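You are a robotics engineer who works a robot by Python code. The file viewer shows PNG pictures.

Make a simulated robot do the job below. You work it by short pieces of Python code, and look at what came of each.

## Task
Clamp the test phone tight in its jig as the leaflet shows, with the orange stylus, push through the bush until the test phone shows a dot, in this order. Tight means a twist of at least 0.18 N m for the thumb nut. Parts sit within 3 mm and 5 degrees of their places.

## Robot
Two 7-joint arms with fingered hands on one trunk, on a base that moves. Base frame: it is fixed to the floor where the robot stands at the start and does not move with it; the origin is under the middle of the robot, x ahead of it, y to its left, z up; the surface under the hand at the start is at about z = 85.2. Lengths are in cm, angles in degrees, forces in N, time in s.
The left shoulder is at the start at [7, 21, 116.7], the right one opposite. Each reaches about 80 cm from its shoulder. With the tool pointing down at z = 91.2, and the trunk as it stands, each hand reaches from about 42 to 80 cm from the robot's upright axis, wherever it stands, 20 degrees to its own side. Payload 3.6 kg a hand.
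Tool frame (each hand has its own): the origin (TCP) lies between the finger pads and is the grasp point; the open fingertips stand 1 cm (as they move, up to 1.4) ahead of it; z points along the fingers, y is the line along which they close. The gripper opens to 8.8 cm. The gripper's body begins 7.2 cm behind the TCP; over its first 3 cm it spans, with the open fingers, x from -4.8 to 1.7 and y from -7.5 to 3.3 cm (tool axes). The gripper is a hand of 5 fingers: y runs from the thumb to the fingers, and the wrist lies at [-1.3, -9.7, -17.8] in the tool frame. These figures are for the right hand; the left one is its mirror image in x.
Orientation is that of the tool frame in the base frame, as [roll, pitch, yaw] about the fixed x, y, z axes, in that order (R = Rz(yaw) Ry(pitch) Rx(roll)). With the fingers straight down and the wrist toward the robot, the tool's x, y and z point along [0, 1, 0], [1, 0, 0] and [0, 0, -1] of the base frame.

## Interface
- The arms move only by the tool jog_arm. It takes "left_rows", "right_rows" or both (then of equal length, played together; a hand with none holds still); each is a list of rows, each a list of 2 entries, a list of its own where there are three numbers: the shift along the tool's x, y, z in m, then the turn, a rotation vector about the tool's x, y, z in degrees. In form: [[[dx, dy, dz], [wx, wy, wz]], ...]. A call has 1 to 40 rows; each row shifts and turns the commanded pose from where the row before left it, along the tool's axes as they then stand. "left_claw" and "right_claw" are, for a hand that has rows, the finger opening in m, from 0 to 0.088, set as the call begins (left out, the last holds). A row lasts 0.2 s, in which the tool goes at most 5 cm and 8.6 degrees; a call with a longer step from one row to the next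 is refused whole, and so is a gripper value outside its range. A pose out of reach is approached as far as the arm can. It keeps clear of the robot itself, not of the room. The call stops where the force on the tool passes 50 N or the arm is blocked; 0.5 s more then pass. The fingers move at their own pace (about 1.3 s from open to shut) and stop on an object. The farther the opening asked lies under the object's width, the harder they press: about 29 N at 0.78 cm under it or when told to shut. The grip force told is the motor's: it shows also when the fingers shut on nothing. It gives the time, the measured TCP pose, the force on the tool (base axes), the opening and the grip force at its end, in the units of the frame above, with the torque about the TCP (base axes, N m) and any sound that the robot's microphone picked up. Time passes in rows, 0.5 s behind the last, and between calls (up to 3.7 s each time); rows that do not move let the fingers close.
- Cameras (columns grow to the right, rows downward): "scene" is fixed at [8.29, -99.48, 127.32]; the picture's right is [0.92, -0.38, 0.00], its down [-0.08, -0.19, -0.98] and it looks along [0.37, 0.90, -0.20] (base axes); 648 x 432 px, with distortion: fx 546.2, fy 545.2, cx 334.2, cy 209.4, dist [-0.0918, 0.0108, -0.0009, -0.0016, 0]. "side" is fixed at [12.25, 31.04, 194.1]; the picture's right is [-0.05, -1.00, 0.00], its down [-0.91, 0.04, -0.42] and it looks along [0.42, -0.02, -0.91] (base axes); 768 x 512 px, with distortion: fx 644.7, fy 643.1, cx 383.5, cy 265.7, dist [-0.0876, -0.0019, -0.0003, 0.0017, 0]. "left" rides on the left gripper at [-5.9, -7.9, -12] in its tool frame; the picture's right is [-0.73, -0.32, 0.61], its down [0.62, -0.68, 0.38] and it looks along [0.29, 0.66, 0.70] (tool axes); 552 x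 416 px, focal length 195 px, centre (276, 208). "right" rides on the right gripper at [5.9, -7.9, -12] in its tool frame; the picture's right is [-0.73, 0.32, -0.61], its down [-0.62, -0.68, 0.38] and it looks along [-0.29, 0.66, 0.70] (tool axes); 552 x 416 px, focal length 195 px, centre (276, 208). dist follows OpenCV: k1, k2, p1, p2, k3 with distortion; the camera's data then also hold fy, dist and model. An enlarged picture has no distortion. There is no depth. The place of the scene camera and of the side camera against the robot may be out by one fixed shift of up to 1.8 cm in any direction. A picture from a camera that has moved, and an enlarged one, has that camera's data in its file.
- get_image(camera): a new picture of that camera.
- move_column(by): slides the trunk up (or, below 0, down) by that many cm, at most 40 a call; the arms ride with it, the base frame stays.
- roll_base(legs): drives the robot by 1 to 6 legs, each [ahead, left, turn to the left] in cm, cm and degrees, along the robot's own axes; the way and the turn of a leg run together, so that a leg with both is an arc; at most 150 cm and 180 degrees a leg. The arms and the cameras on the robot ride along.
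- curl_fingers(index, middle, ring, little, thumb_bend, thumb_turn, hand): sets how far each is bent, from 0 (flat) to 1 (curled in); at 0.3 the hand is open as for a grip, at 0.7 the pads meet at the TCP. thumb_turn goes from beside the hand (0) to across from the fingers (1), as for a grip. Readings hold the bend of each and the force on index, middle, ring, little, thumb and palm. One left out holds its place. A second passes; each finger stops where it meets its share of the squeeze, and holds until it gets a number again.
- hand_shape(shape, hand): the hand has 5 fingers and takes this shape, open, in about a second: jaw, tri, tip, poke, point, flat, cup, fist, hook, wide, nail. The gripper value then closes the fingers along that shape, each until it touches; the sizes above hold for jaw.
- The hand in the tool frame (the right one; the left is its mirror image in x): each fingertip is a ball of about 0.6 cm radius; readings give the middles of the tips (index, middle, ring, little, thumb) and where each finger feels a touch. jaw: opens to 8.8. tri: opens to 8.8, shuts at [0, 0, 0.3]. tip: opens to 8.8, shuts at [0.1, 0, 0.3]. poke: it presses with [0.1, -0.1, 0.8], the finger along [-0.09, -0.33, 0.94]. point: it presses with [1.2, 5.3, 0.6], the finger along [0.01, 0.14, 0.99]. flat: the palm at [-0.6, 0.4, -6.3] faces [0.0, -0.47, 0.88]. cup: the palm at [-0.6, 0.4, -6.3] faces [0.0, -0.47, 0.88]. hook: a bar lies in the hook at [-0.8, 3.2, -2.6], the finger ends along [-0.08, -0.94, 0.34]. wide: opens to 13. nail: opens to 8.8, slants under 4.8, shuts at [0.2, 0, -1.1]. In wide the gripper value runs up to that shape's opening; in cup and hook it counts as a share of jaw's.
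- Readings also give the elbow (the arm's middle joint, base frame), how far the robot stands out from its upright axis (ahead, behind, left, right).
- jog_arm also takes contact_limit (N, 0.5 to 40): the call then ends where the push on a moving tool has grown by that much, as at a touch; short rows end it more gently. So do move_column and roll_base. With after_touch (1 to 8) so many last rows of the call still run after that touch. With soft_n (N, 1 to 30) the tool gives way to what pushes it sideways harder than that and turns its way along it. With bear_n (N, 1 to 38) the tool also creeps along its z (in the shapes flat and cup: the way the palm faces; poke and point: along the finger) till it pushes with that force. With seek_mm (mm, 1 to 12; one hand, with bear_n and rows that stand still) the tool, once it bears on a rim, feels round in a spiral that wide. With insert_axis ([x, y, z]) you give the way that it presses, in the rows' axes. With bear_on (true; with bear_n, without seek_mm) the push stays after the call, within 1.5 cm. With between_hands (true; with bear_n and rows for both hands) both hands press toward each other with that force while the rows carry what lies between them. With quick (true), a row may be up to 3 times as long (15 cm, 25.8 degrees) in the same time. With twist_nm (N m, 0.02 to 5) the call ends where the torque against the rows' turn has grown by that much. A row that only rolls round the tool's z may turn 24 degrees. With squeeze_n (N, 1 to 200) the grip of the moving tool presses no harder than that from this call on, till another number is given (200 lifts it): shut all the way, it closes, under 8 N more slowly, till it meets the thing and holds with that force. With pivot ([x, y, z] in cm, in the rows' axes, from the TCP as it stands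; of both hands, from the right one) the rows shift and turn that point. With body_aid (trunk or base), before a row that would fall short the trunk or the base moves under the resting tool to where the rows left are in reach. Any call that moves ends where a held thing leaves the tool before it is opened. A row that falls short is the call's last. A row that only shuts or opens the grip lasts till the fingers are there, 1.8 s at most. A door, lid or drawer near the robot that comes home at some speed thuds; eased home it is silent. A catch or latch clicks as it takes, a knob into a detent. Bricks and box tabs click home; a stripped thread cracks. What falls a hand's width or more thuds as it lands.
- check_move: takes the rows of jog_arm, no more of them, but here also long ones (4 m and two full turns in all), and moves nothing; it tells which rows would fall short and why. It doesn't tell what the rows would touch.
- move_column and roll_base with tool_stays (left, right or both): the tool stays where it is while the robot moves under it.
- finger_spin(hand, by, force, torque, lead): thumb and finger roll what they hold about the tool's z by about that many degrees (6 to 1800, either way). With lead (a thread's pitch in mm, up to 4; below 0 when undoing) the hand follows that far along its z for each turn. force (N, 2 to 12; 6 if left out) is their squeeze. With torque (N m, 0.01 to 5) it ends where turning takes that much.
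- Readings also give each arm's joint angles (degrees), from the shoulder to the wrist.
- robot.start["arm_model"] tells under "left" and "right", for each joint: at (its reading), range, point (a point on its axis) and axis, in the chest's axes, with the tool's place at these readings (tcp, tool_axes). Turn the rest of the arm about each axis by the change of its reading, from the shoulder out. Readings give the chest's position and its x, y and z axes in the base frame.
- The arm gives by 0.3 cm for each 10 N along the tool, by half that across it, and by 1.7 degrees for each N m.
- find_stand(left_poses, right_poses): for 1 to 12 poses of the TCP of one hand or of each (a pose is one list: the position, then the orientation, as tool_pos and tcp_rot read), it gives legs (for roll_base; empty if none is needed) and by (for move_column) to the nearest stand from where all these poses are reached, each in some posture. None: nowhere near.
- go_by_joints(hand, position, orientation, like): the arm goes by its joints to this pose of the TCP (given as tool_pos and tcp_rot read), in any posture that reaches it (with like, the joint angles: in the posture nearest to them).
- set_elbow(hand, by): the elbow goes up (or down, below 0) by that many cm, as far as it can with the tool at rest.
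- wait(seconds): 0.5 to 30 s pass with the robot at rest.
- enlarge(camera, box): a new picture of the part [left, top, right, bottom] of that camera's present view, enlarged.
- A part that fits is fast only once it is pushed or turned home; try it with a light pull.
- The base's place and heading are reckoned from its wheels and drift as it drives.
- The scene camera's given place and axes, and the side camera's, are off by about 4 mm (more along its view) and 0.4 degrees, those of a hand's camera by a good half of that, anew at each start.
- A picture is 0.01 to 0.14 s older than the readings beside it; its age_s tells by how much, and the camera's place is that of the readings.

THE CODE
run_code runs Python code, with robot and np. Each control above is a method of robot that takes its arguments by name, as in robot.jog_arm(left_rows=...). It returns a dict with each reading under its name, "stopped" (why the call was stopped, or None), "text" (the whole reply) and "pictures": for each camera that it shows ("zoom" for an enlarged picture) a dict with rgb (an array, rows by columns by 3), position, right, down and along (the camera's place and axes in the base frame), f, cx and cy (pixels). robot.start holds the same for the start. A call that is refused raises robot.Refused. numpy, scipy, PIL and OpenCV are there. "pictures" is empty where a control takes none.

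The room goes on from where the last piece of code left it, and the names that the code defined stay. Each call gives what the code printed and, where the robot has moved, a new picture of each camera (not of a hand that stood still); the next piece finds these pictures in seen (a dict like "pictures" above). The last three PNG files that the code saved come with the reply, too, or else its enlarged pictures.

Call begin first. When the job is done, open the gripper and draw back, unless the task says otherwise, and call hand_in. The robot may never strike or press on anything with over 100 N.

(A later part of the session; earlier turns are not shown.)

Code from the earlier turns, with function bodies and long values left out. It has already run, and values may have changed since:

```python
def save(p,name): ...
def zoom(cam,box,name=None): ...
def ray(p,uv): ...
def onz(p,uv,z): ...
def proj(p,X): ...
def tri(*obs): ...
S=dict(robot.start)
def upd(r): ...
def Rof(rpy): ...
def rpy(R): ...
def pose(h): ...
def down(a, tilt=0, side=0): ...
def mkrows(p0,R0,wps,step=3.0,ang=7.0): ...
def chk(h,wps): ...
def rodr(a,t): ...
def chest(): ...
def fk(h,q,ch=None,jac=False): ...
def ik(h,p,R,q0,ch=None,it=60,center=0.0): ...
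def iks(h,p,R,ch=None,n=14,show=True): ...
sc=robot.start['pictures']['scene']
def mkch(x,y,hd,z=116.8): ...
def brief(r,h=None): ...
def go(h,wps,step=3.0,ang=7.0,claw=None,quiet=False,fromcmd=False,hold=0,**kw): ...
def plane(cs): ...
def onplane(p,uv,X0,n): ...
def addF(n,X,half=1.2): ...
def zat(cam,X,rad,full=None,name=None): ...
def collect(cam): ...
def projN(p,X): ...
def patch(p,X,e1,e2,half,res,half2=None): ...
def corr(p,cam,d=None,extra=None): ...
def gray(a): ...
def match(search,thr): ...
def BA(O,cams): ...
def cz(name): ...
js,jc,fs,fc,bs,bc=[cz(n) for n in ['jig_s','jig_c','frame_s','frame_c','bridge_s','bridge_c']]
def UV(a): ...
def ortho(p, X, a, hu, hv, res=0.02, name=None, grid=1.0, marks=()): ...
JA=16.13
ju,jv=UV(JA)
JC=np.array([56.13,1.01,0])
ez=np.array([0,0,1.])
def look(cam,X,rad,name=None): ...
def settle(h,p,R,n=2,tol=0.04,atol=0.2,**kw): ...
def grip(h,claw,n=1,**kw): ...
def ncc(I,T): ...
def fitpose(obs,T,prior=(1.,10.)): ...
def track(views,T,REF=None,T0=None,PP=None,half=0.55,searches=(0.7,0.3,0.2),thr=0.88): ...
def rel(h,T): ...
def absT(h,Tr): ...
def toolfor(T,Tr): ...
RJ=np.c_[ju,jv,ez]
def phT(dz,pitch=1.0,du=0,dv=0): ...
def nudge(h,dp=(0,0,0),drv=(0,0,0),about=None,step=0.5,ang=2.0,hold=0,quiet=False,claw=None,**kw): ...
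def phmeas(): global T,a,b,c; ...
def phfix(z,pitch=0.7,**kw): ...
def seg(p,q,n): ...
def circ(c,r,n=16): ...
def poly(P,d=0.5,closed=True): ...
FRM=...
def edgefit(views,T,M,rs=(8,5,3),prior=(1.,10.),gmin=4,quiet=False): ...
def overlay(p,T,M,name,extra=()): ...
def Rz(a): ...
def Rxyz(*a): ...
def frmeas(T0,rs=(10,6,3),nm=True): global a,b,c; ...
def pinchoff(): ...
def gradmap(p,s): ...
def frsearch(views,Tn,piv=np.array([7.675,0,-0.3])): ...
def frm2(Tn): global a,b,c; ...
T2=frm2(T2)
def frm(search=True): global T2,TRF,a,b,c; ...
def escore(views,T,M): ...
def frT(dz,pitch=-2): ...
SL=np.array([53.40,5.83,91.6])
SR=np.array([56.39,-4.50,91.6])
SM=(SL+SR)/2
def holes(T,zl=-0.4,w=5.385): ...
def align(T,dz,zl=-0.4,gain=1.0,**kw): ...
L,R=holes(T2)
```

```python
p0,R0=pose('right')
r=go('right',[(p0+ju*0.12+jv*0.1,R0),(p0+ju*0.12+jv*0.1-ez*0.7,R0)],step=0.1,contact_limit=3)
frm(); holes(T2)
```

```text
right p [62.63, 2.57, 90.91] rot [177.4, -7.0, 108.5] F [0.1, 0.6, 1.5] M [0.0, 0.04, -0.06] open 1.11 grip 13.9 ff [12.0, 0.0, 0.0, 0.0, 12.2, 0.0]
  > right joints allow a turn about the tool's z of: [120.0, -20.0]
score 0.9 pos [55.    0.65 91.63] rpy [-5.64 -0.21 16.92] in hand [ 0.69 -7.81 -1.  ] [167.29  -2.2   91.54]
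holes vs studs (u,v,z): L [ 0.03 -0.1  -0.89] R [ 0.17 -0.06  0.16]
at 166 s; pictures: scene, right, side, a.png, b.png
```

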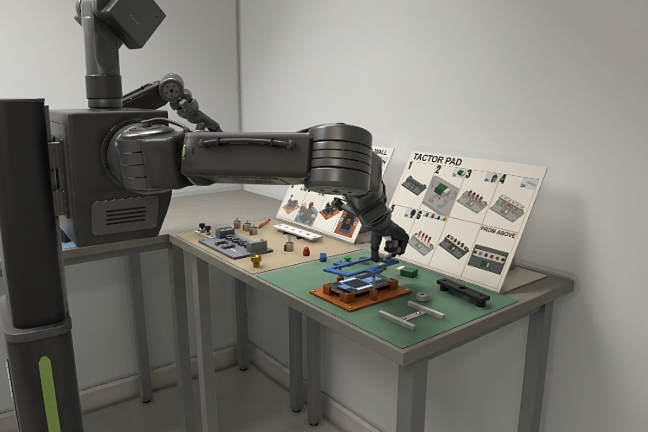

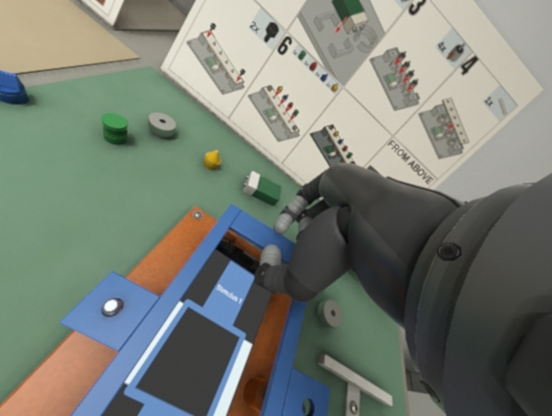

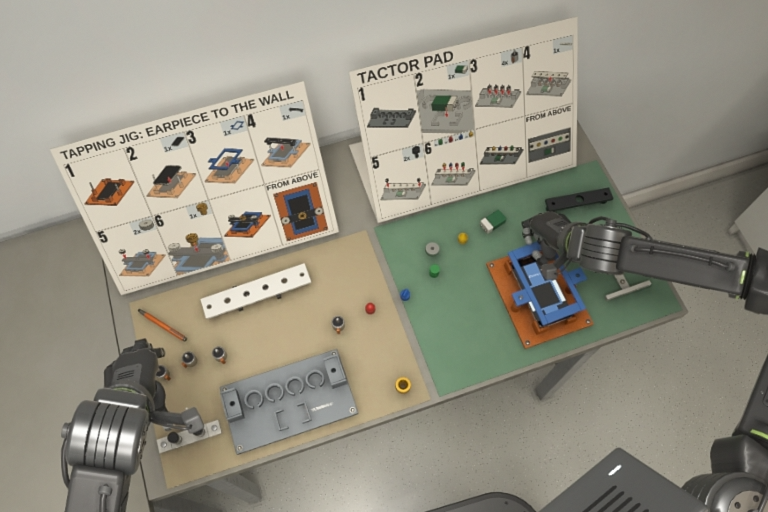

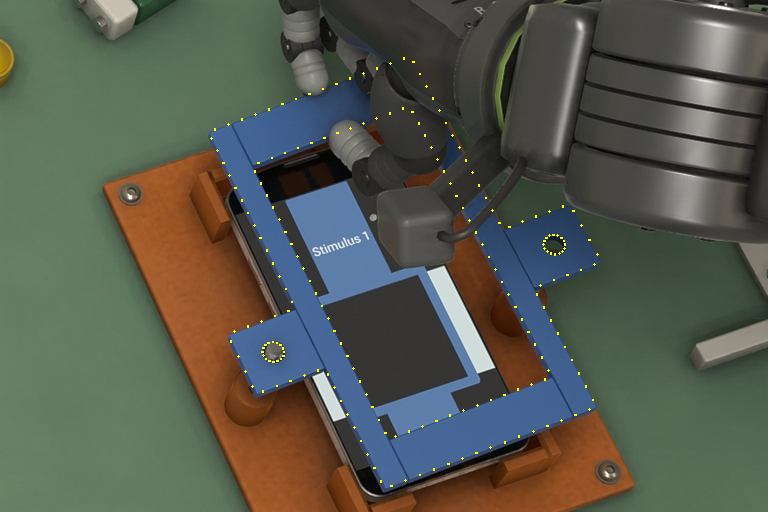

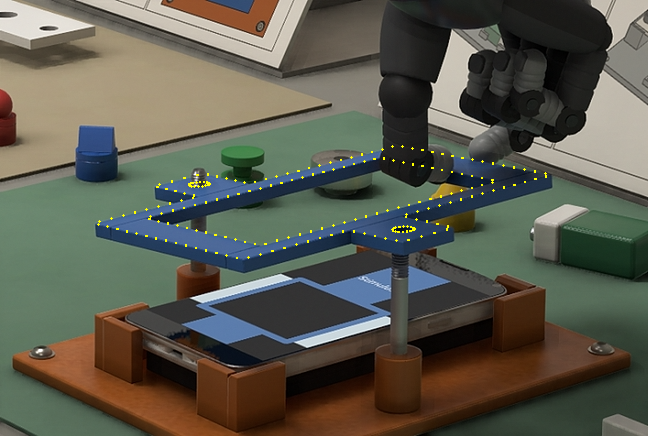

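```python
r=nudge('right',jv*0.02,(0,0,-0.8),about=SL,step=0.04,ang=0.3,contact_limit=3)
frm(); holes(T2)
```

```text
right p [62.52, 2.51, 90.83] rot [177.2, -7.2, 108.1] F [-0.7, 0.7, 0.1] M [0.04, 0.01, -0.07] open 1.09 grip 14.4 ff [12.0, 0.1, 0.0, 0.0, 12.1, 0.0]
  > right joints allow a turn about the tool's z of: [120.0, -20.0]
score 0.89 pos [54.91  0.58 91.41] rpy [-3.38 -1.54 16.93] in hand [ 0.6  -7.8  -0.89] [169.37  -1.12  90.97]
holes vs studs (u,v,z): L [-0.06 -0.11 -0.91] R [ 0.07 -0.1  -0.27]
at 168 s; pictures: scene, side, a.png, b.png
```

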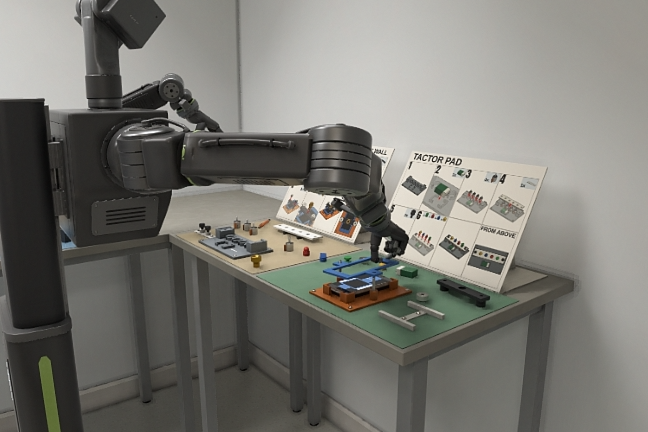

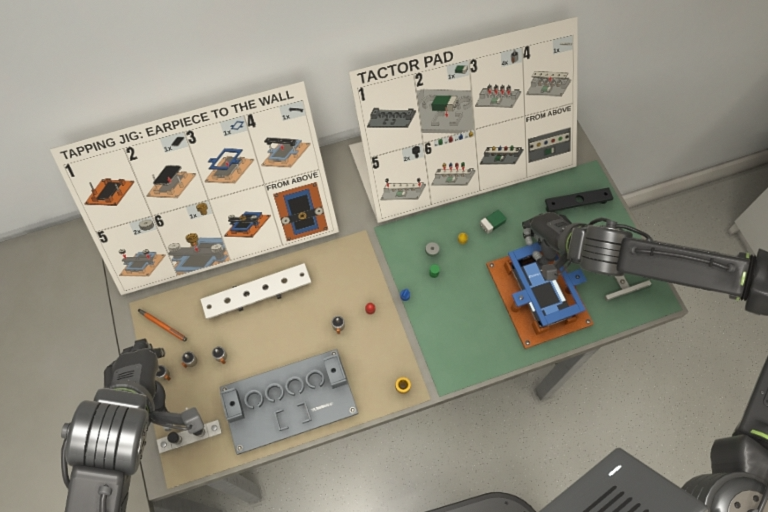

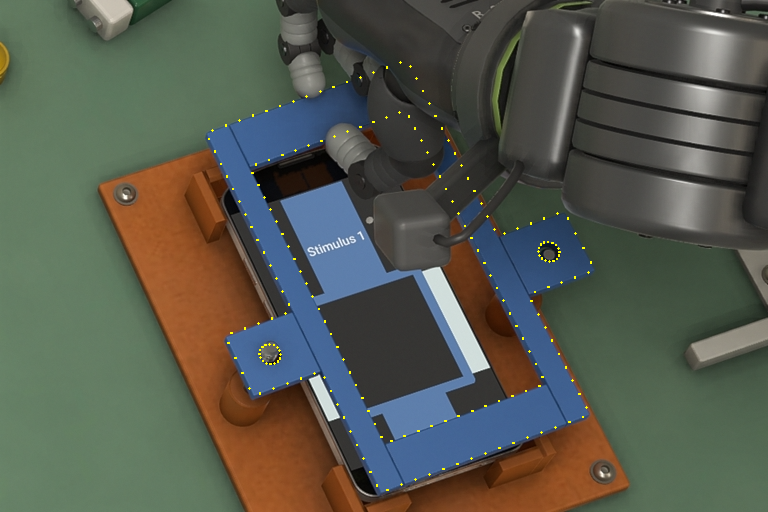

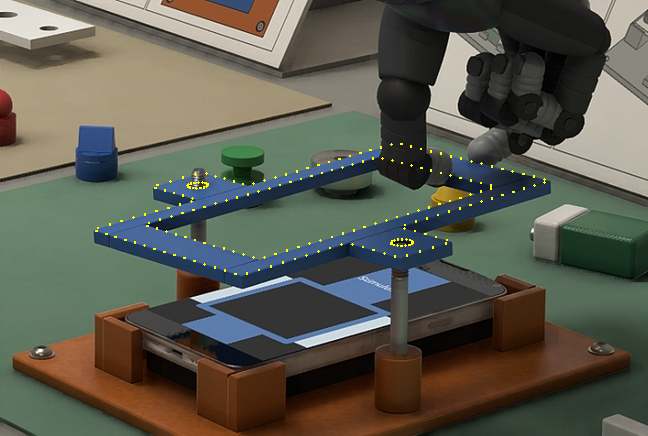

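```python
r=nudge('right',-ez*1.2+jv*0.06,step=0.12,contact_limit=3)
frm(); holes(T2)
if not r['stopped'] and T2[0][2]<90.6:
    r=nudge('right',-ez*1.0,step=0.12,contact_limit=3)
    frm(); holes(T2)
b=look('scene',JC+ju*4+ez*88.3,2,'c')
```

```text
right p [62.52, 2.49, 89.64] rot [177.4, -7.1, 108.1] F [-0.7, -0.3, -0.2] M [-0.04, 0.03, -0.03] open 1.1 grip 13.4 ff [12.0, 0.0, 0.0, 0.0, 12.6, 0.1]
  > right joints allow a turn about the tool's z of: [120.0, -20.0]
score 0.87 pos [54.93  0.67 90.37] rpy [-7.27  0.11 16.57] in hand [ 0.72 -7.74 -1.  ] [165.57  -2.52  91.53]
holes vs studs (u,v,z): L [-0.   -0.09 -2.3 ] R [ 0.08 -0.02 -0.94]
STOPPED: stopped in row 6 (right hand): the force on the tool changed by as much as was asked; the commanded pose now lies on the row's line, as far along as the tool got
right p [62.52, 2.57, 89.25] rot [177.5, -7.1, 107.9] F [-0.4, 0.4, -0.6] M [-0.01, -0.01, 0.0] open 0.0 grip 14.5 ff [0.0, 0.0, 0.0, 0.1, 0.0, 0.0]
  > right joints allow a turn about the tool's z of: [120.0, -20.0]
  > stopped in row 6 (right hand): the force on the tool changed by as much as was asked; the commanded pose now lies on the row's line, as far along as the tool got
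score 0.55 pos [54.48  1.09 89.66] rpy [-22.29  -1.97  13.45] in hand [ 1.1  -8.09 -0.63] [150.44   0.01  94.17]
holes vs studs (u,v,z): L [ 0.03 -0.03 -4.35] R [-0.58  0.77 -0.27]
at 172 s; pictures: scene, right, side, a.png, b.png, c.png
```

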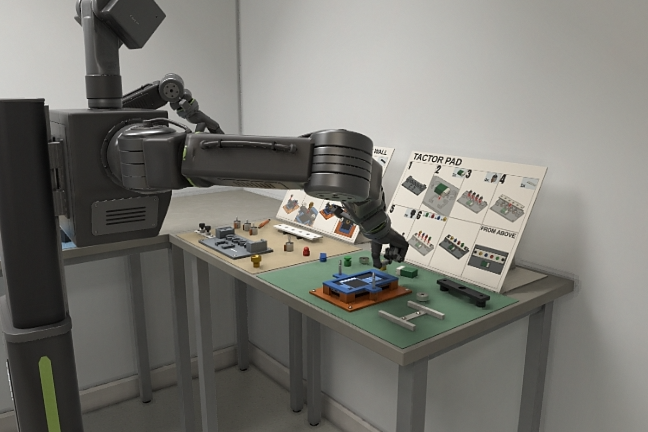

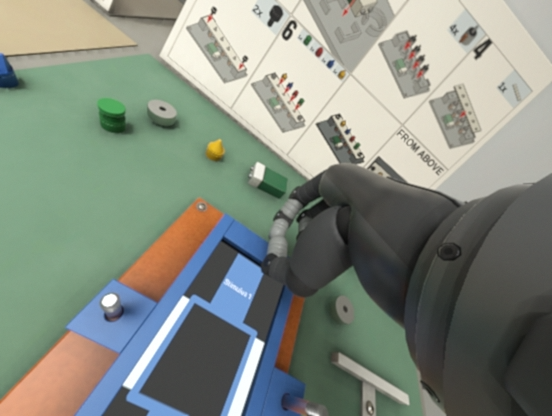

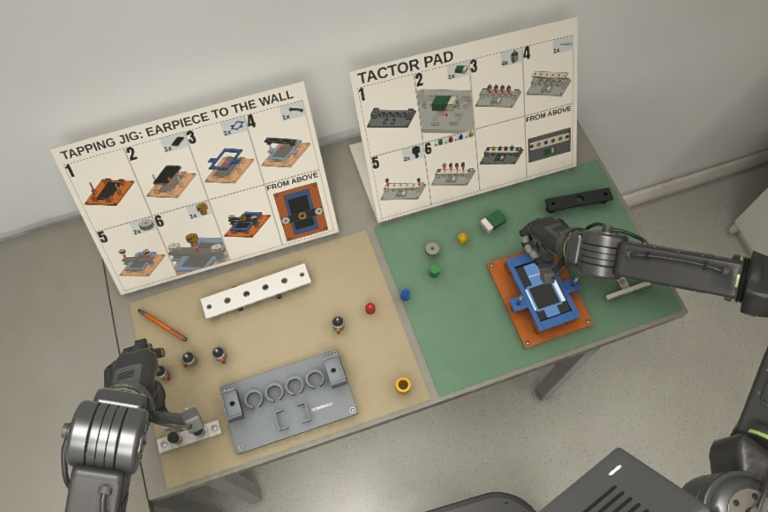

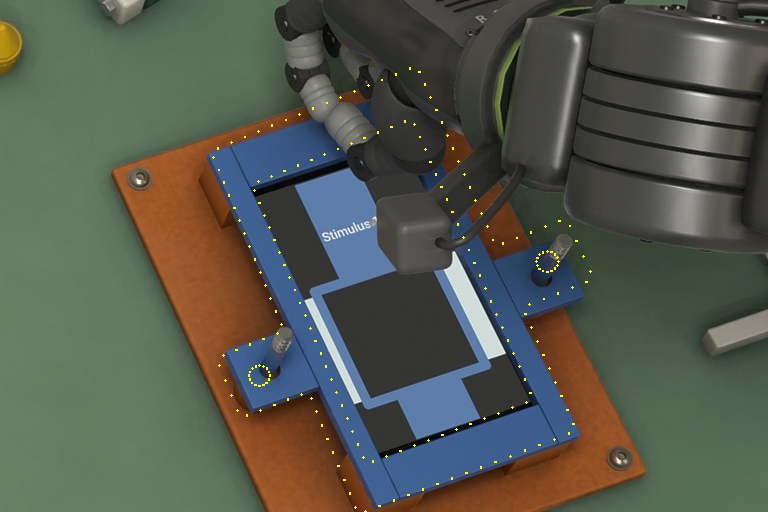

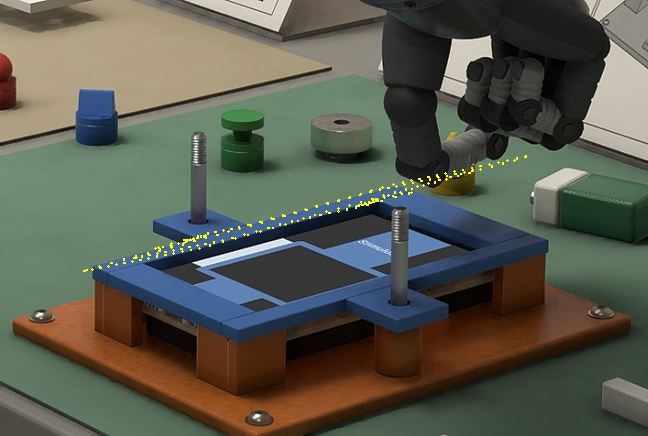

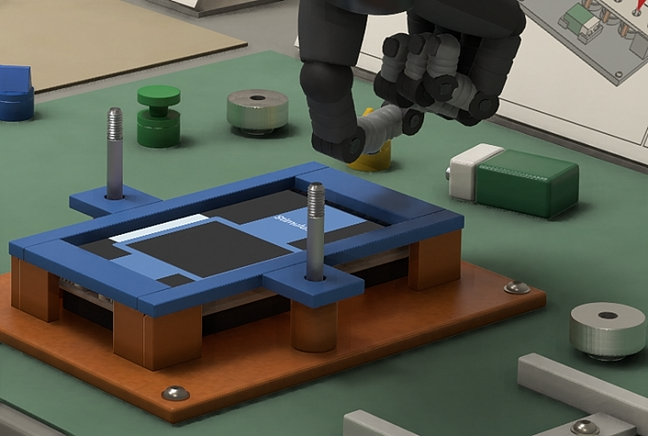

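```python
r=nudge('right',ez*7,step=1.5,quiet=True,claw=5)
r=go('right',(np.array([58,-20,102.]),down(50)),step=2.5,quiet=True)
b=look('scene',JC+ez*88,6); c=look('side',JC+ez*88,9)
TFS=edgefit([c,b],(SM*[1,1,0]+ez*88.34,RJ),FRM,rs=(8,5,3)); holes(TFS); overlay(c,TFS,FRM,'a')
BL=np.array([73.79,-4.2,87.5]);BR=np.array([75.46,-14.84,87.5]); d=BL-BR; BA_=np.degrees(np.arctan2(d[1],d[0]))-90; print(BA_)
ortho(bs,(BL+BR)/2,BA_,3,8,name='b')
```

```text
edges [197, 196] med px 0.24 pos [54.88  0.57 88.35] rpy [-0.01 -0.   16.32]
holes vs studs (u,v,z): L [-0.06 -0.08 -3.65] R [-0.03 -0.1  -3.65]
8.920079455291571
at 176 s; pictures: scene, right, side, a.png, b.png
```

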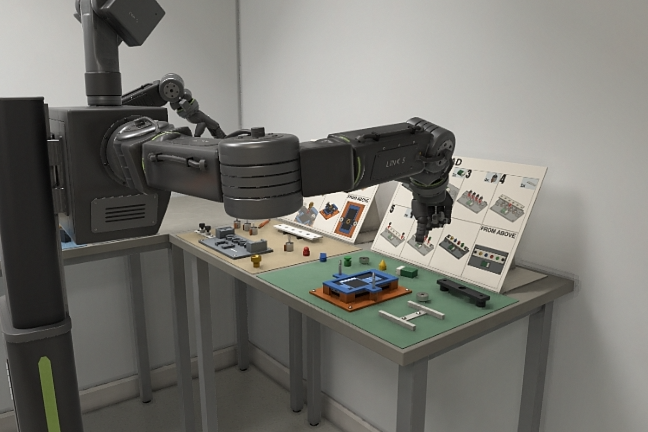

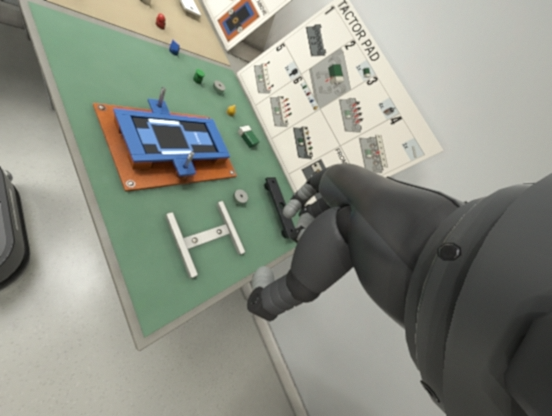

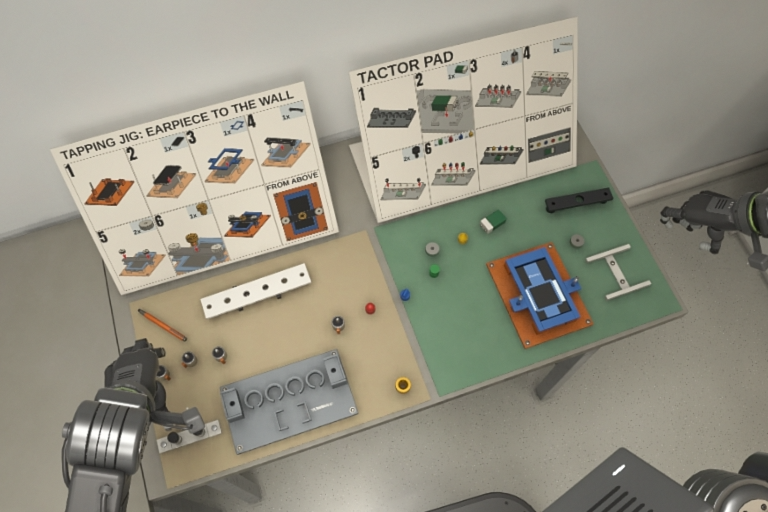

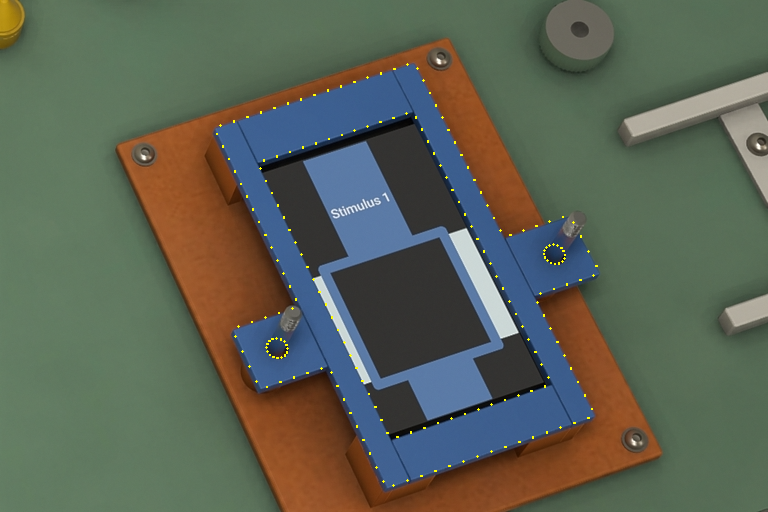

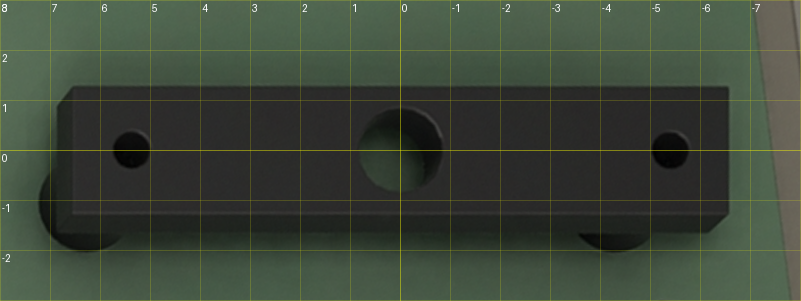

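```python
BRM=poly([(1.275,6.56,0),(-1.275,6.56,0),(-1.275,-6.56,0),(1.275,-6.56,0)],0.35)+circ((0,5.385,0),0.37)+circ((0,-5.385,0),0.37)+circ((0,0,0),0.84,24)
r=upd(robot.hand_shape(shape='tri',hand='right'))
BC=(BL+BR)/2; b=look('scene',BC,6); c=look('side',BC,6)
TB=edgefit([c,b],(BC,Rz(BA_)),BRM,rs=(5,3),gmin=2)
G=TB[0]*[1,1,0]; RG=down(rpy(TB[1])[2])
r=go('right',[(G+ez*98-ju*3,RG),(G+ez*90,RG)],step=2,claw=4.6); print(r['right_fingertips'])
b=look('scene',BC,6,'b'); c=look('side',BC,6); a=look('right',BC,8)
TB=edgefit([c,b],TB,BRM,rs=(5,3),gmin=2)
Th=edgefit([a],TB,BRM,rs=(10,6,3),gmin=2,prior=(1,.3)); overlay(a,Th,BRM,'a'); p0,R0=pose('right'); print(Th[1].T@(p0-Th[0]))
```

```text
edges [144, 144] med px 0.22 pos [74.62 -9.52 87.5 ] rpy [-0.01 -0.64  8.89]
right p [74.67, -9.44, 89.82] rot [-179.6, 0.5, 99.2] F [-0.1, -1.0, -0.4] M [0.02, -0.02, 0.02] open 4.59 grip 0.1 ff [0.0, 0.0, 0.0, 0.1, 0.0, 0.1]
  > right joints allow a turn about the tool's z of: [90.0, -60.0]
[[0.78, 2.92, 0.35], [-0.72, 2.92, 0.34], [-2.12, -0.58, -4.71], [-3.0, -0.72, -5.23], [0.01, -2.94, 0.27]]
edges [115, 142] med px 0.3 pos [74.62 -9.52 87.5 ] rpy [-0.04 -0.68  8.83]
edges [110] med px 0.24 pos [74.71 -9.6  87.43] rpy [-0.05 -0.61  8.93]
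[0.02 0.16 2.39]
at 181 s; pictures: scene, right, side, b.png, a.png
```

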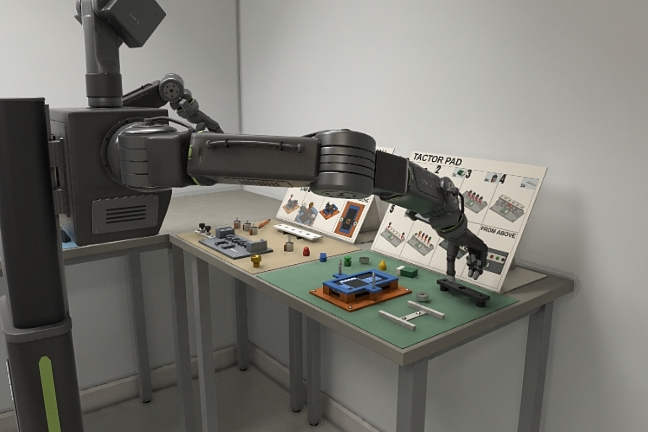

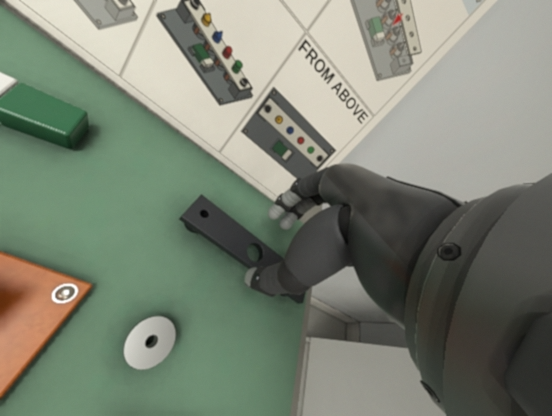

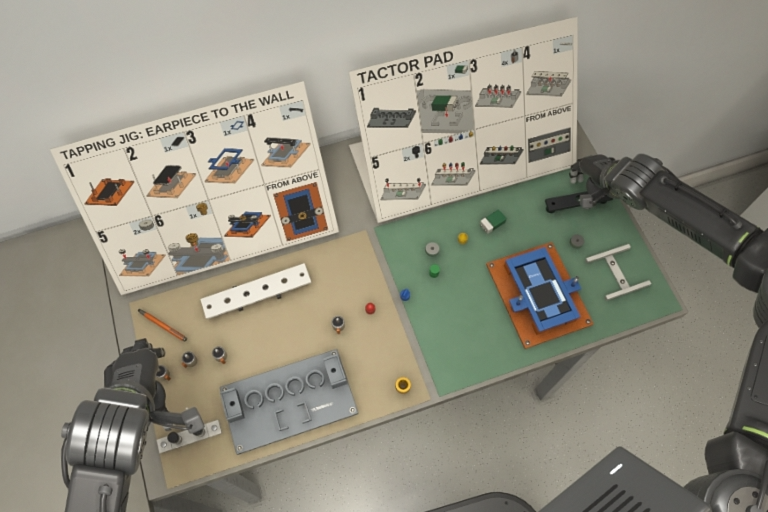

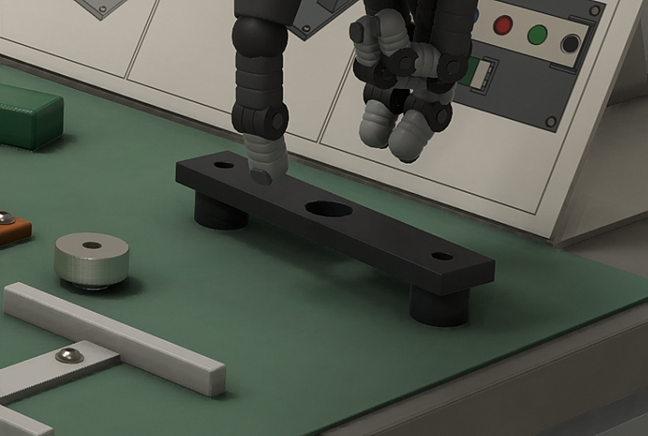

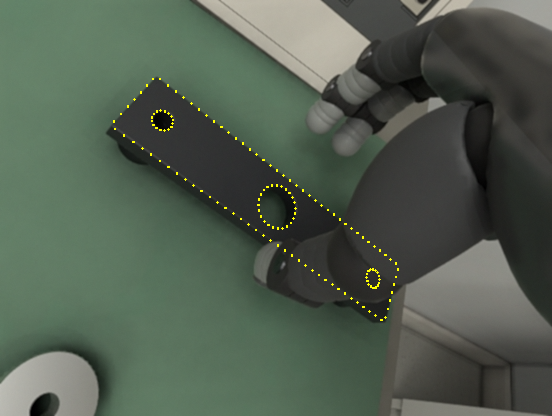

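```python
bu,bv=UV(8.9)
r=nudge('right',-bv*0.14-ez*2.48,(0,0,-0.2),step=0.4,contact_limit=3)
r=grip('right',0,n=6,squeeze_n=15)
b=look('scene',BC,6); c=look('side',BC,6); TB=edgefit([c,b],TB,BRM,rs=(6,3),gmin=2); TRB=rel('right',TB); print(TRB[0],rpy(TRB[1]))
r=nudge('right',ez*2,step=0.4)
def brm():
    global T2,TRB,a,b,c
    Tn=absT('right',TRB); b=look('scene',Tn[0],6); c=look('side',Tn[0],6)
    best=None
    for rs in [(8,5,3),(16,10,6,3)]:
        T=edgefit([c,b],Tn,BRM,rs=rs,quiet=True,gmin=2); s=escore([c,b],T,BRM)
        if best is None or s>best[0]: best=(s,T)
    T2=best[1]; overlay(c,T2,BRM,'a');overlay(b,T2,BRM,'b')
    TRB=rel('right',T2); print('score',round(best[0],2),'pos',T2[0],'rpy',rpy(T2[1]),'in hand',TRB[0],rpy(TRB[1]))
brm()
```

```text
right p [74.6, -9.57, 87.65] rot [-179.7, 0.5, 99.2] F [-0.1, 0.0, 0.4] M [0.02, -0.01, 0.0] open 4.59 grip 0.1 ff [0.1, 0.0, 0.0, 0.1, 0.0, 0.1]
  > right joints allow a turn about the tool's z of: [90.0, -10.0]
right p [74.58, -9.58, 87.6] rot [-179.6, 0.4, 99.3] F [0.4, -0.1, -0.1] M [-0.01, -0.03, 0.01] open 1.98 grip 15.4 ff [6.9, 7.1, 0.1, 0.1, 13.9, 0.0]
  > right joints allow a turn about the tool's z of: [90.0, -10.0]
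[[0.68, 1.64, 0.35], [-0.71, 1.53, 0.34], [-2.17, -0.58, -5.27], [-2.99, -0.75, -5.78], [0.01, -1.67, 0.34]]
edges [108, 135] med px 0.34 pos [74.63 -9.54 87.52] rpy [-0.19 -0.26  7.83]
[0.03 0.05 0.08] [-179.78    0.65   91.48]
right p [74.71, -9.58, 89.69] rot [-179.9, -0.1, 98.9] F [0.9, -0.3, -1.3] M [0.0, -0.03, -0.02] open 1.98 grip 15.5 ff [6.8, 7.2, 0.0, 0.1, 14.1, 0.0]
  > right joints allow a turn about the tool's z of: [90.0, -60.0]
score 0.67 pos [74.62 -9.54 89.53] rpy [0.03 0.64 7.56] in hand [ 0.05 -0.09  0.16] [179.93  -0.53  91.34]
at 186 s; pictures: scene, right, side, a.png, b.png
```

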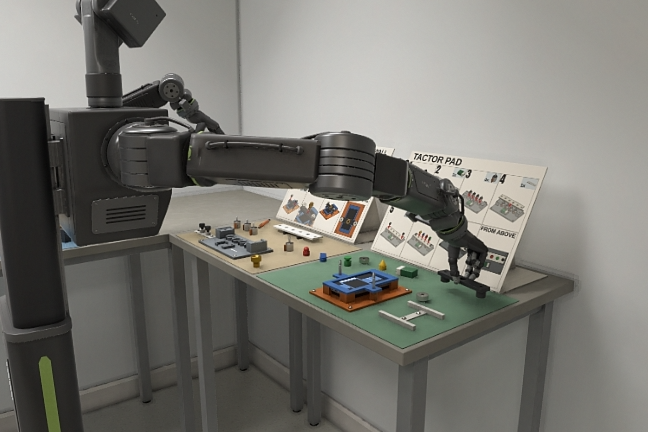

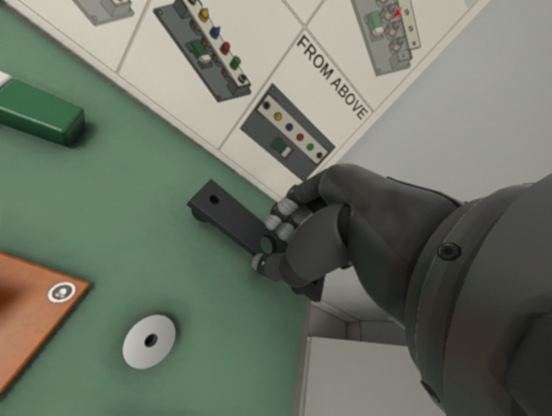

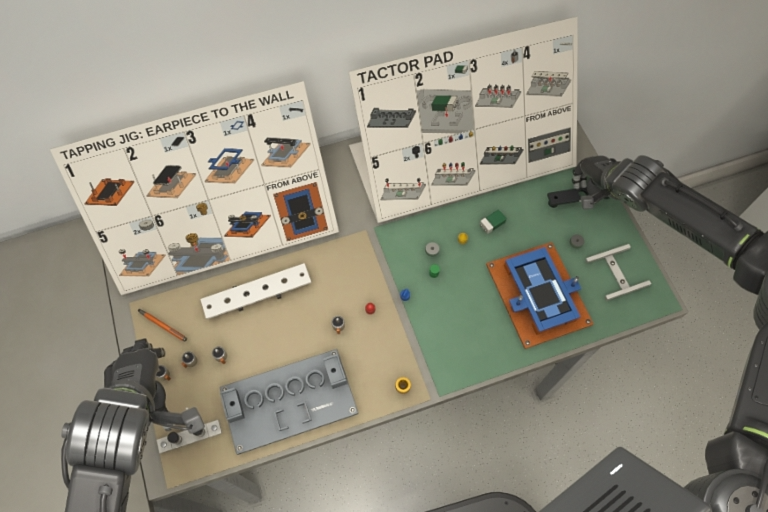

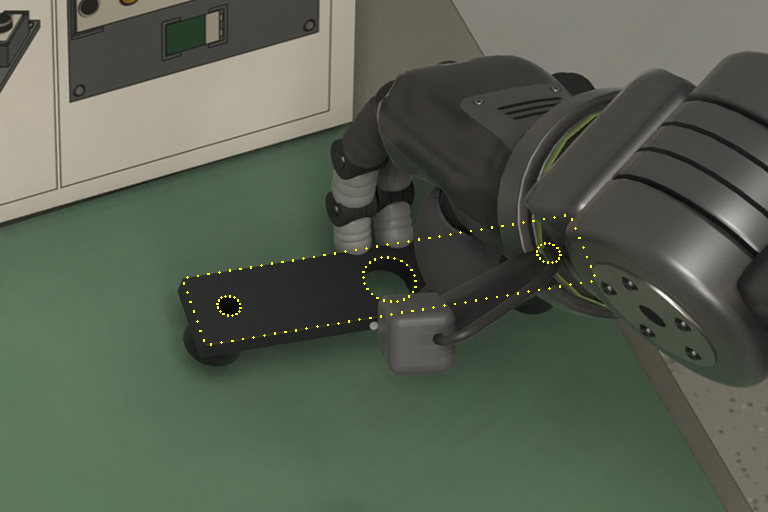

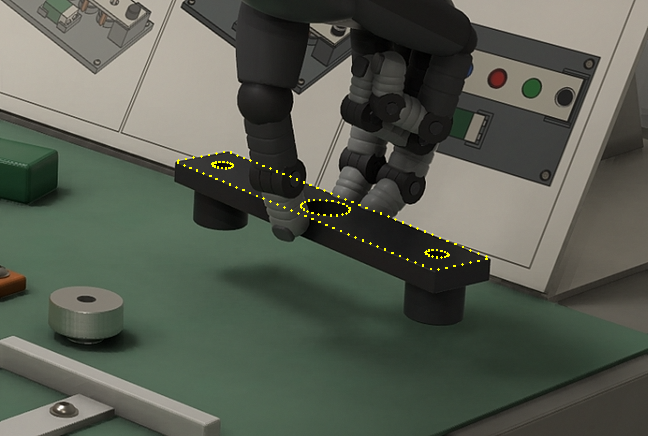

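```python
SL=SL-jv*0.025;SR=SR-jv*0.025;SM=(SL+SR)/2
BRM0=list(BRM)
vd=RJ.T@(SM-np.array(corr(sc,'scene')['position'])); vd[2]=0; vd/=np.linalg.norm(vd); sdir=np.array([-vd[1],vd[0],0])
ex_=[]
for s in(5.385,-5.385):
    cc=np.array([0,s,0.])
    for k in(-1,1): ex_+=seg(cc+k*sdir*1.0-ez*1.3,cc+k*sdir*1.0-ez*2.15,6)
    ex_+=[m for m in circ(cc-ez*2.2,1.0,28) if (m[0]-cc)@vd<-0.2]
BRM=BRM0+ex_+seg((-1.275,6.56,-.8),(-1.275,-6.56,-.8),25)+seg((-1.275,-6.56,-.8),(1.275,-6.56,-.8),6)
def brT(dz): return toolfor((SM+ez*(2.2+dz),RJ),TRB)
p0,R0=pose('right'); p1,R1=brT(1.2)
r=go('right',[(np.r_[p0[:2]-[2,0],97],R1),(np.r_[p1[:2],97],R1),(p1,R1)],step=1.5); print(r['right_joint angles'])
brm(); holes(T2,-2.2)
```

```text
right p [54.9, 0.44, 94.99] rot [179.4, 0.1, 107.2] F [0.2, 0.5, -0.1] M [-0.01, -0.07, 0.03] open 1.89 grip 14.9 ff [7.0, 7.3, 0.0, 0.0, 14.4, 0.0]
  > right joints allow a turn about the tool's z of: [110.0, -140.0]
[99.1, 64.1, -109.8, 126.9, 50.0, -61.7, 70.9]
score 0.68 pos [54.95  0.53 94.94] rpy [-0.04 -0.37 18.23] in hand [0.08 0.07 0.05] [-179.93   -0.23   88.97]
holes vs studs (u,v,z): L [-0.17 -0.11  1.13] R [ 0.22 -0.12  1.14]
at 191 s; pictures: scene, right, side, a.png, b.png
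```

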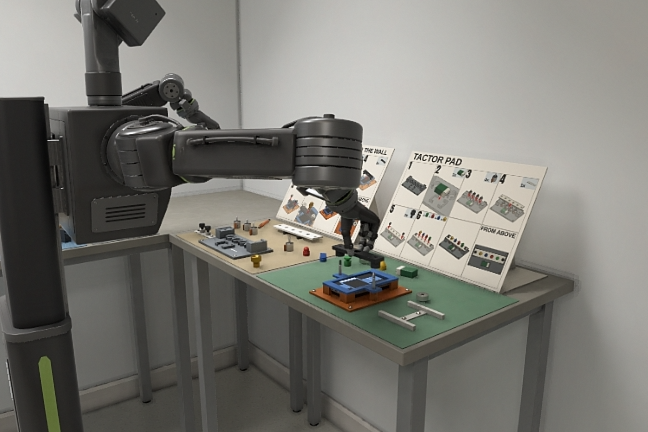

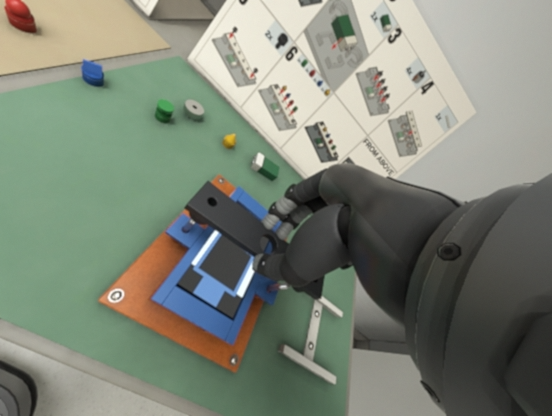

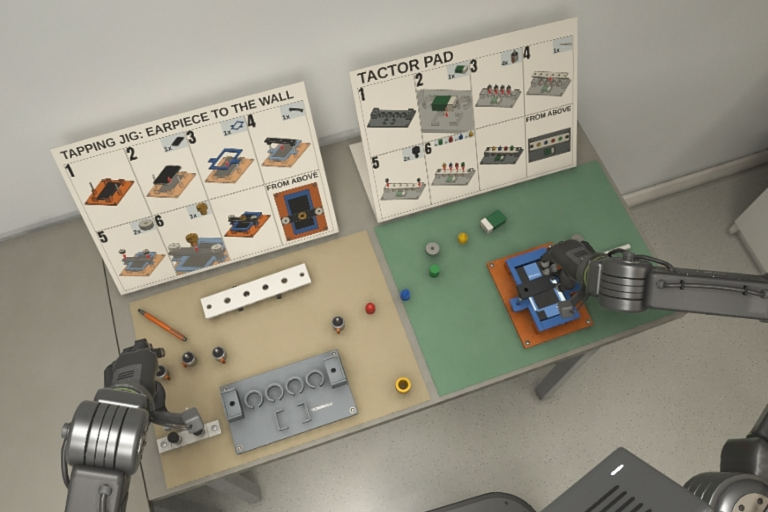

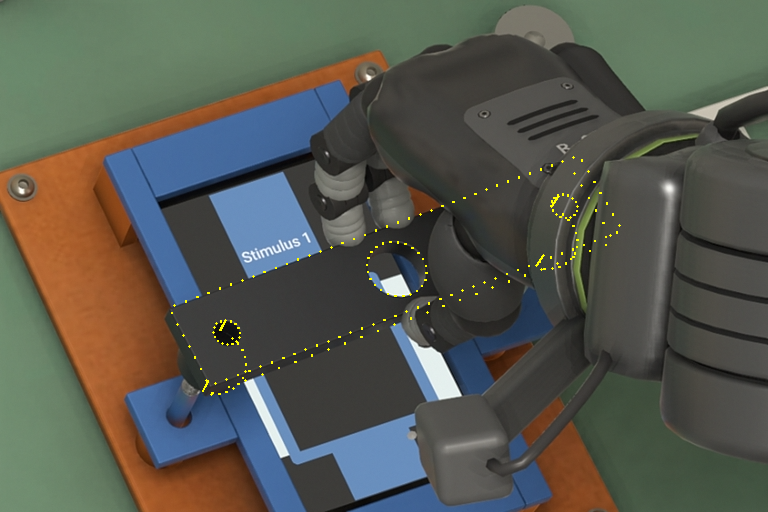

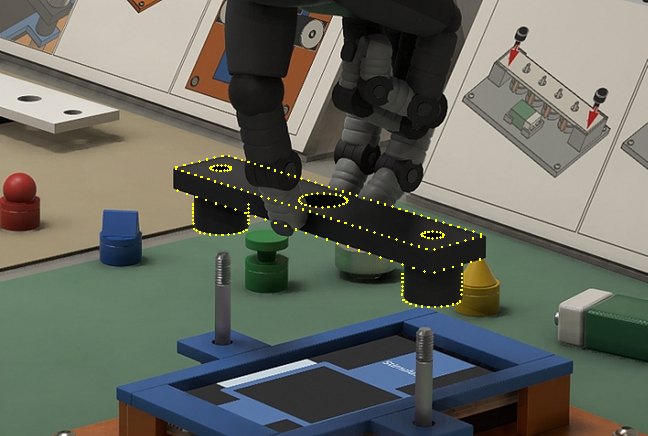

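```python
r=align(T2,-0.88,zl=-2.2,step=0.2,quiet=True,contact_limit=3)
brm(); holes(T2,-2.2)
```

```text
holes vs studs (u,v,z): L [-0.17 -0.11  1.13] R [ 0.22 -0.12  1.14]
score 0.7 pos [54.85  0.73 93.95] rpy [-0.76  0.31 14.14] in hand [ 0.06 -0.01  0.08] [179.43  -0.71  91.46]
holes vs studs (u,v,z): L [0.15 0.08 0.08] R [-0.22  0.07  0.22]
at 193 s; pictures: scene, right, side, a.png, b.png
```

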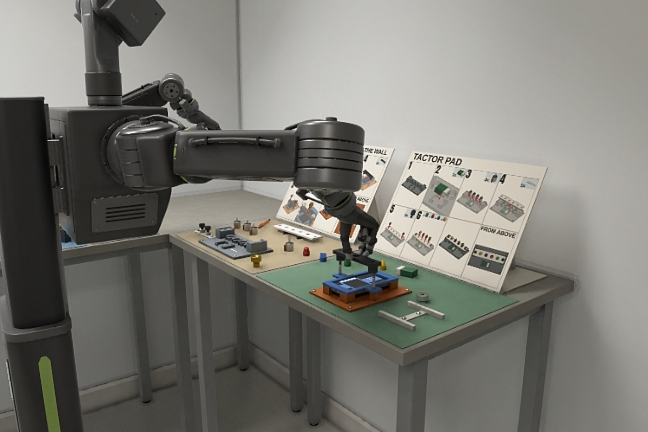

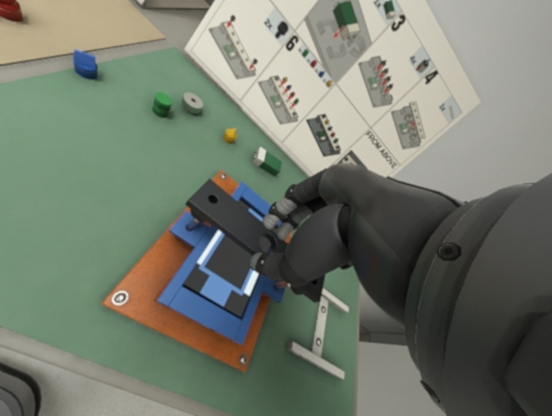

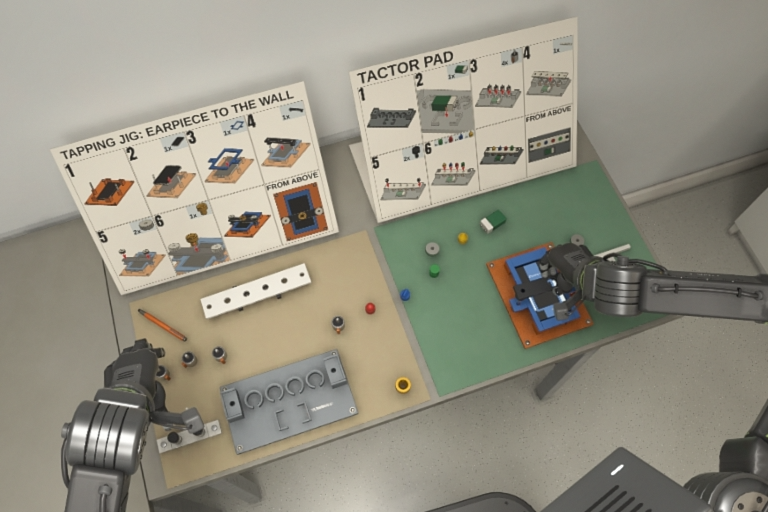

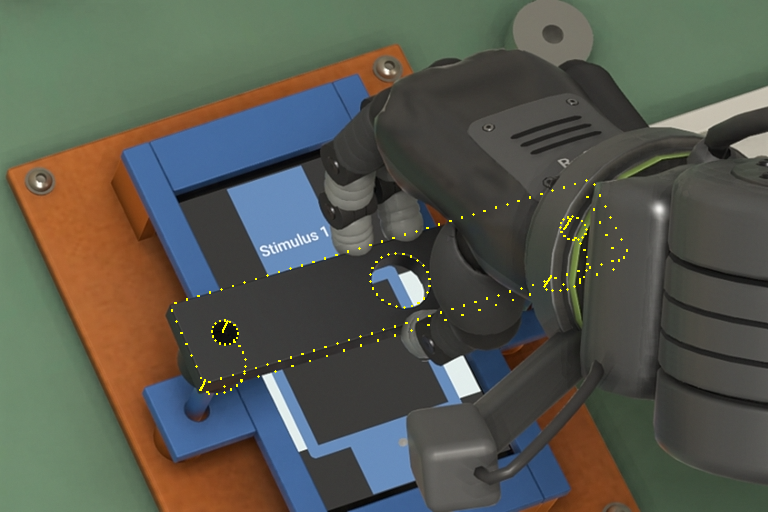

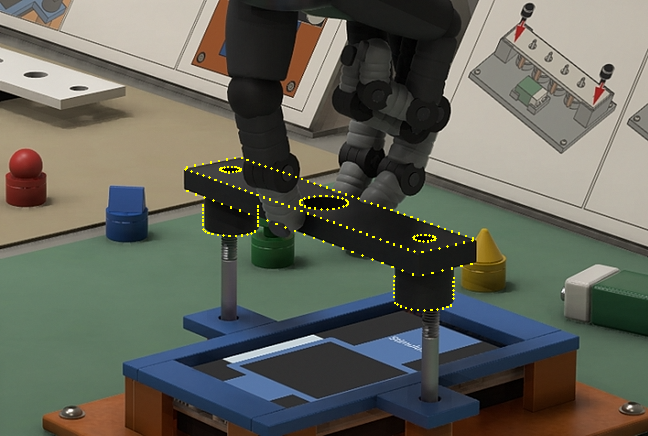

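```python
def inhand():
    Tn=absT('right',TRB); a=look('right',Tn[0]+Tn[1][:,1]*2,6); Th=edgefit([a],Tn,BRM0,rs=(10,6,3),gmin=2,prior=(0.1,[0.5,0.5,5]),quiet=True); t=rel('right',Th); return t[0],rpy(t[1])
for i in range(8):
    print(S['time'],*inhand(),S['right_finger forces'])
    r=upd(robot.wait(seconds=0.6))
```

```text
192.8 [0.04 0.07 0.08] [179.74  -0.48  91.68] [7.4, 6.8, 0.1, 0.0, 14.1, 0.0]
193.4 [0.03 0.07 0.08] [179.66  -0.41  91.84] [7.3, 6.7, 0.0, 0.0, 14.0, 0.0]
194.0 [0.03 0.08 0.08] [179.66  -0.43  91.83] [7.3, 6.8, 0.0, 0.1, 14.1, 0.0]
194.6 [-0.01  0.06  0.06] [-179.79   -0.47   90.51] [7.8, 7.1, 0.1, 0.1, 14.7, 0.1]
195.2 [-0.02  0.06  0.06] [-179.76   -0.48   90.42] [7.7, 7.0, 0.0, 0.0, 14.8, 0.0]
195.8 [-0.02  0.06  0.07] [-179.8    -0.42   90.45] [7.8, 7.0, 0.0, 0.0, 14.7, 0.1]
196.4 [-0.02  0.06  0.06] [-179.78   -0.44   90.44] [7.7, 7.0, 0.1, 0.0, 14.7, 0.0]
197.0 [-0.02  0.06  0.06] [-179.77   -0.45   90.44] [7.7, 7.0, 0.0, 0.0, 14.7, 0.1]
at 198 s; pictures: scene, side, 620_zoom.png, 623_zoom.png, 626_zoom.png
```

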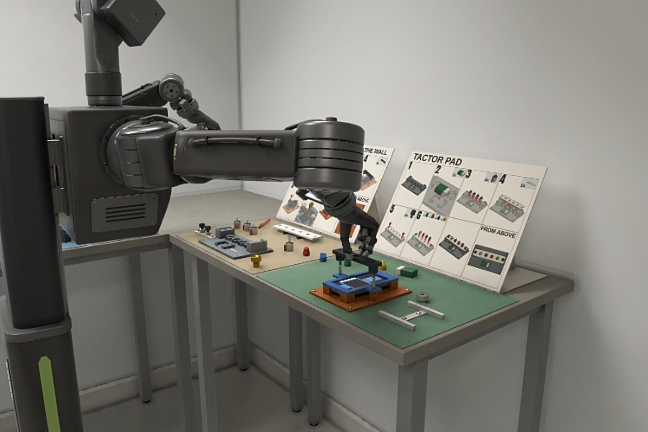

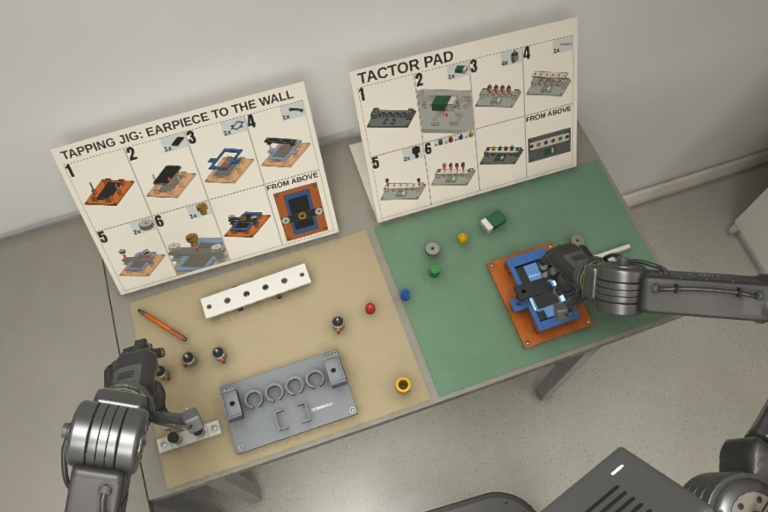

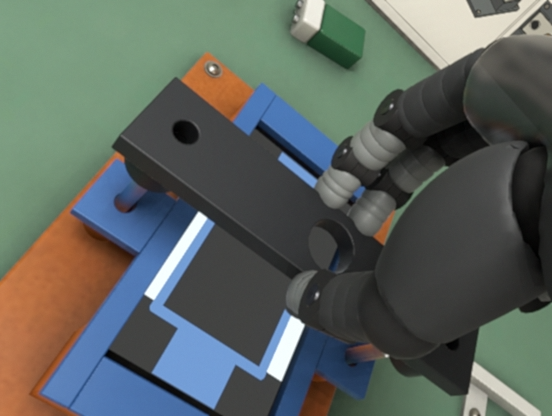

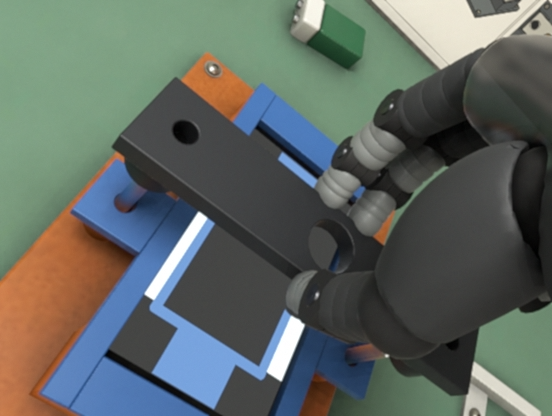

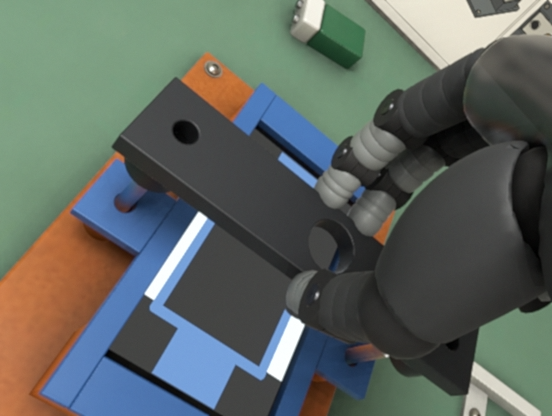

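```python
for it in range(4):
    brm(); L,R=holes(T2,-2.2)
    zmin=min(L[2],R[2])-91.6; zmax=max(L[2],R[2])-91.6
    if zmax<-0.25: print('in'); break
    err=max(np.linalg.norm((L-SL)[:2]),np.linalg.norm((R-SR)[:2]))
    d=L-R; ya=np.degrees(np.arctan2(d[1],d[0]))-90; m=(L+R)/2
    p0,R0=pose('right'); dR=Rz((JA-ya)*0.85); dp=(SM-m)*[.85,.85,0]
    p1=m+dp+dR@(p0-m); 
    dz=0.55 if zmin>0.03 else 0.2
    r=go('right',[(p1,dR@R0),(p1-ez*dz,None)],step=0.08,ang=0.5,contact_limit=2.5)
else:
    brm(); holes(T2,-2.2)
```

```text
score 0.7 pos [54.83  0.68 93.95] rpy [-0.24  0.03 15.33] in hand [ 0.01 -0.04  0.07] [179.96  -0.43  90.37]
holes vs studs (u,v,z): L [0.01 0.06 0.13] R [-0.14  0.05  0.17]
right p [54.99, 0.56, 93.39] rot [179.6, 0.3, 106.1] F [-0.3, -0.3, -1.1] M [0.02, 0.01, 0.02] open 1.99 grip 15.2 ff [7.7, 6.9, 0.0, 0.0, 14.7, 0.1]
  > right joints allow a turn about the tool's z of: [110.0, -150.0]
score 0.7 pos [54.91  0.7  93.34] rpy [-0.24  0.4  16.04] in hand [ 0.16 -0.04  0.05] [-179.94   -0.8    90.05]
holes vs studs (u,v,z): L [ 0.02  0.06 -0.48] R [-0.    0.04 -0.44]
in
at 200 s; pictures: scene, right, side, a.png, b.png
```

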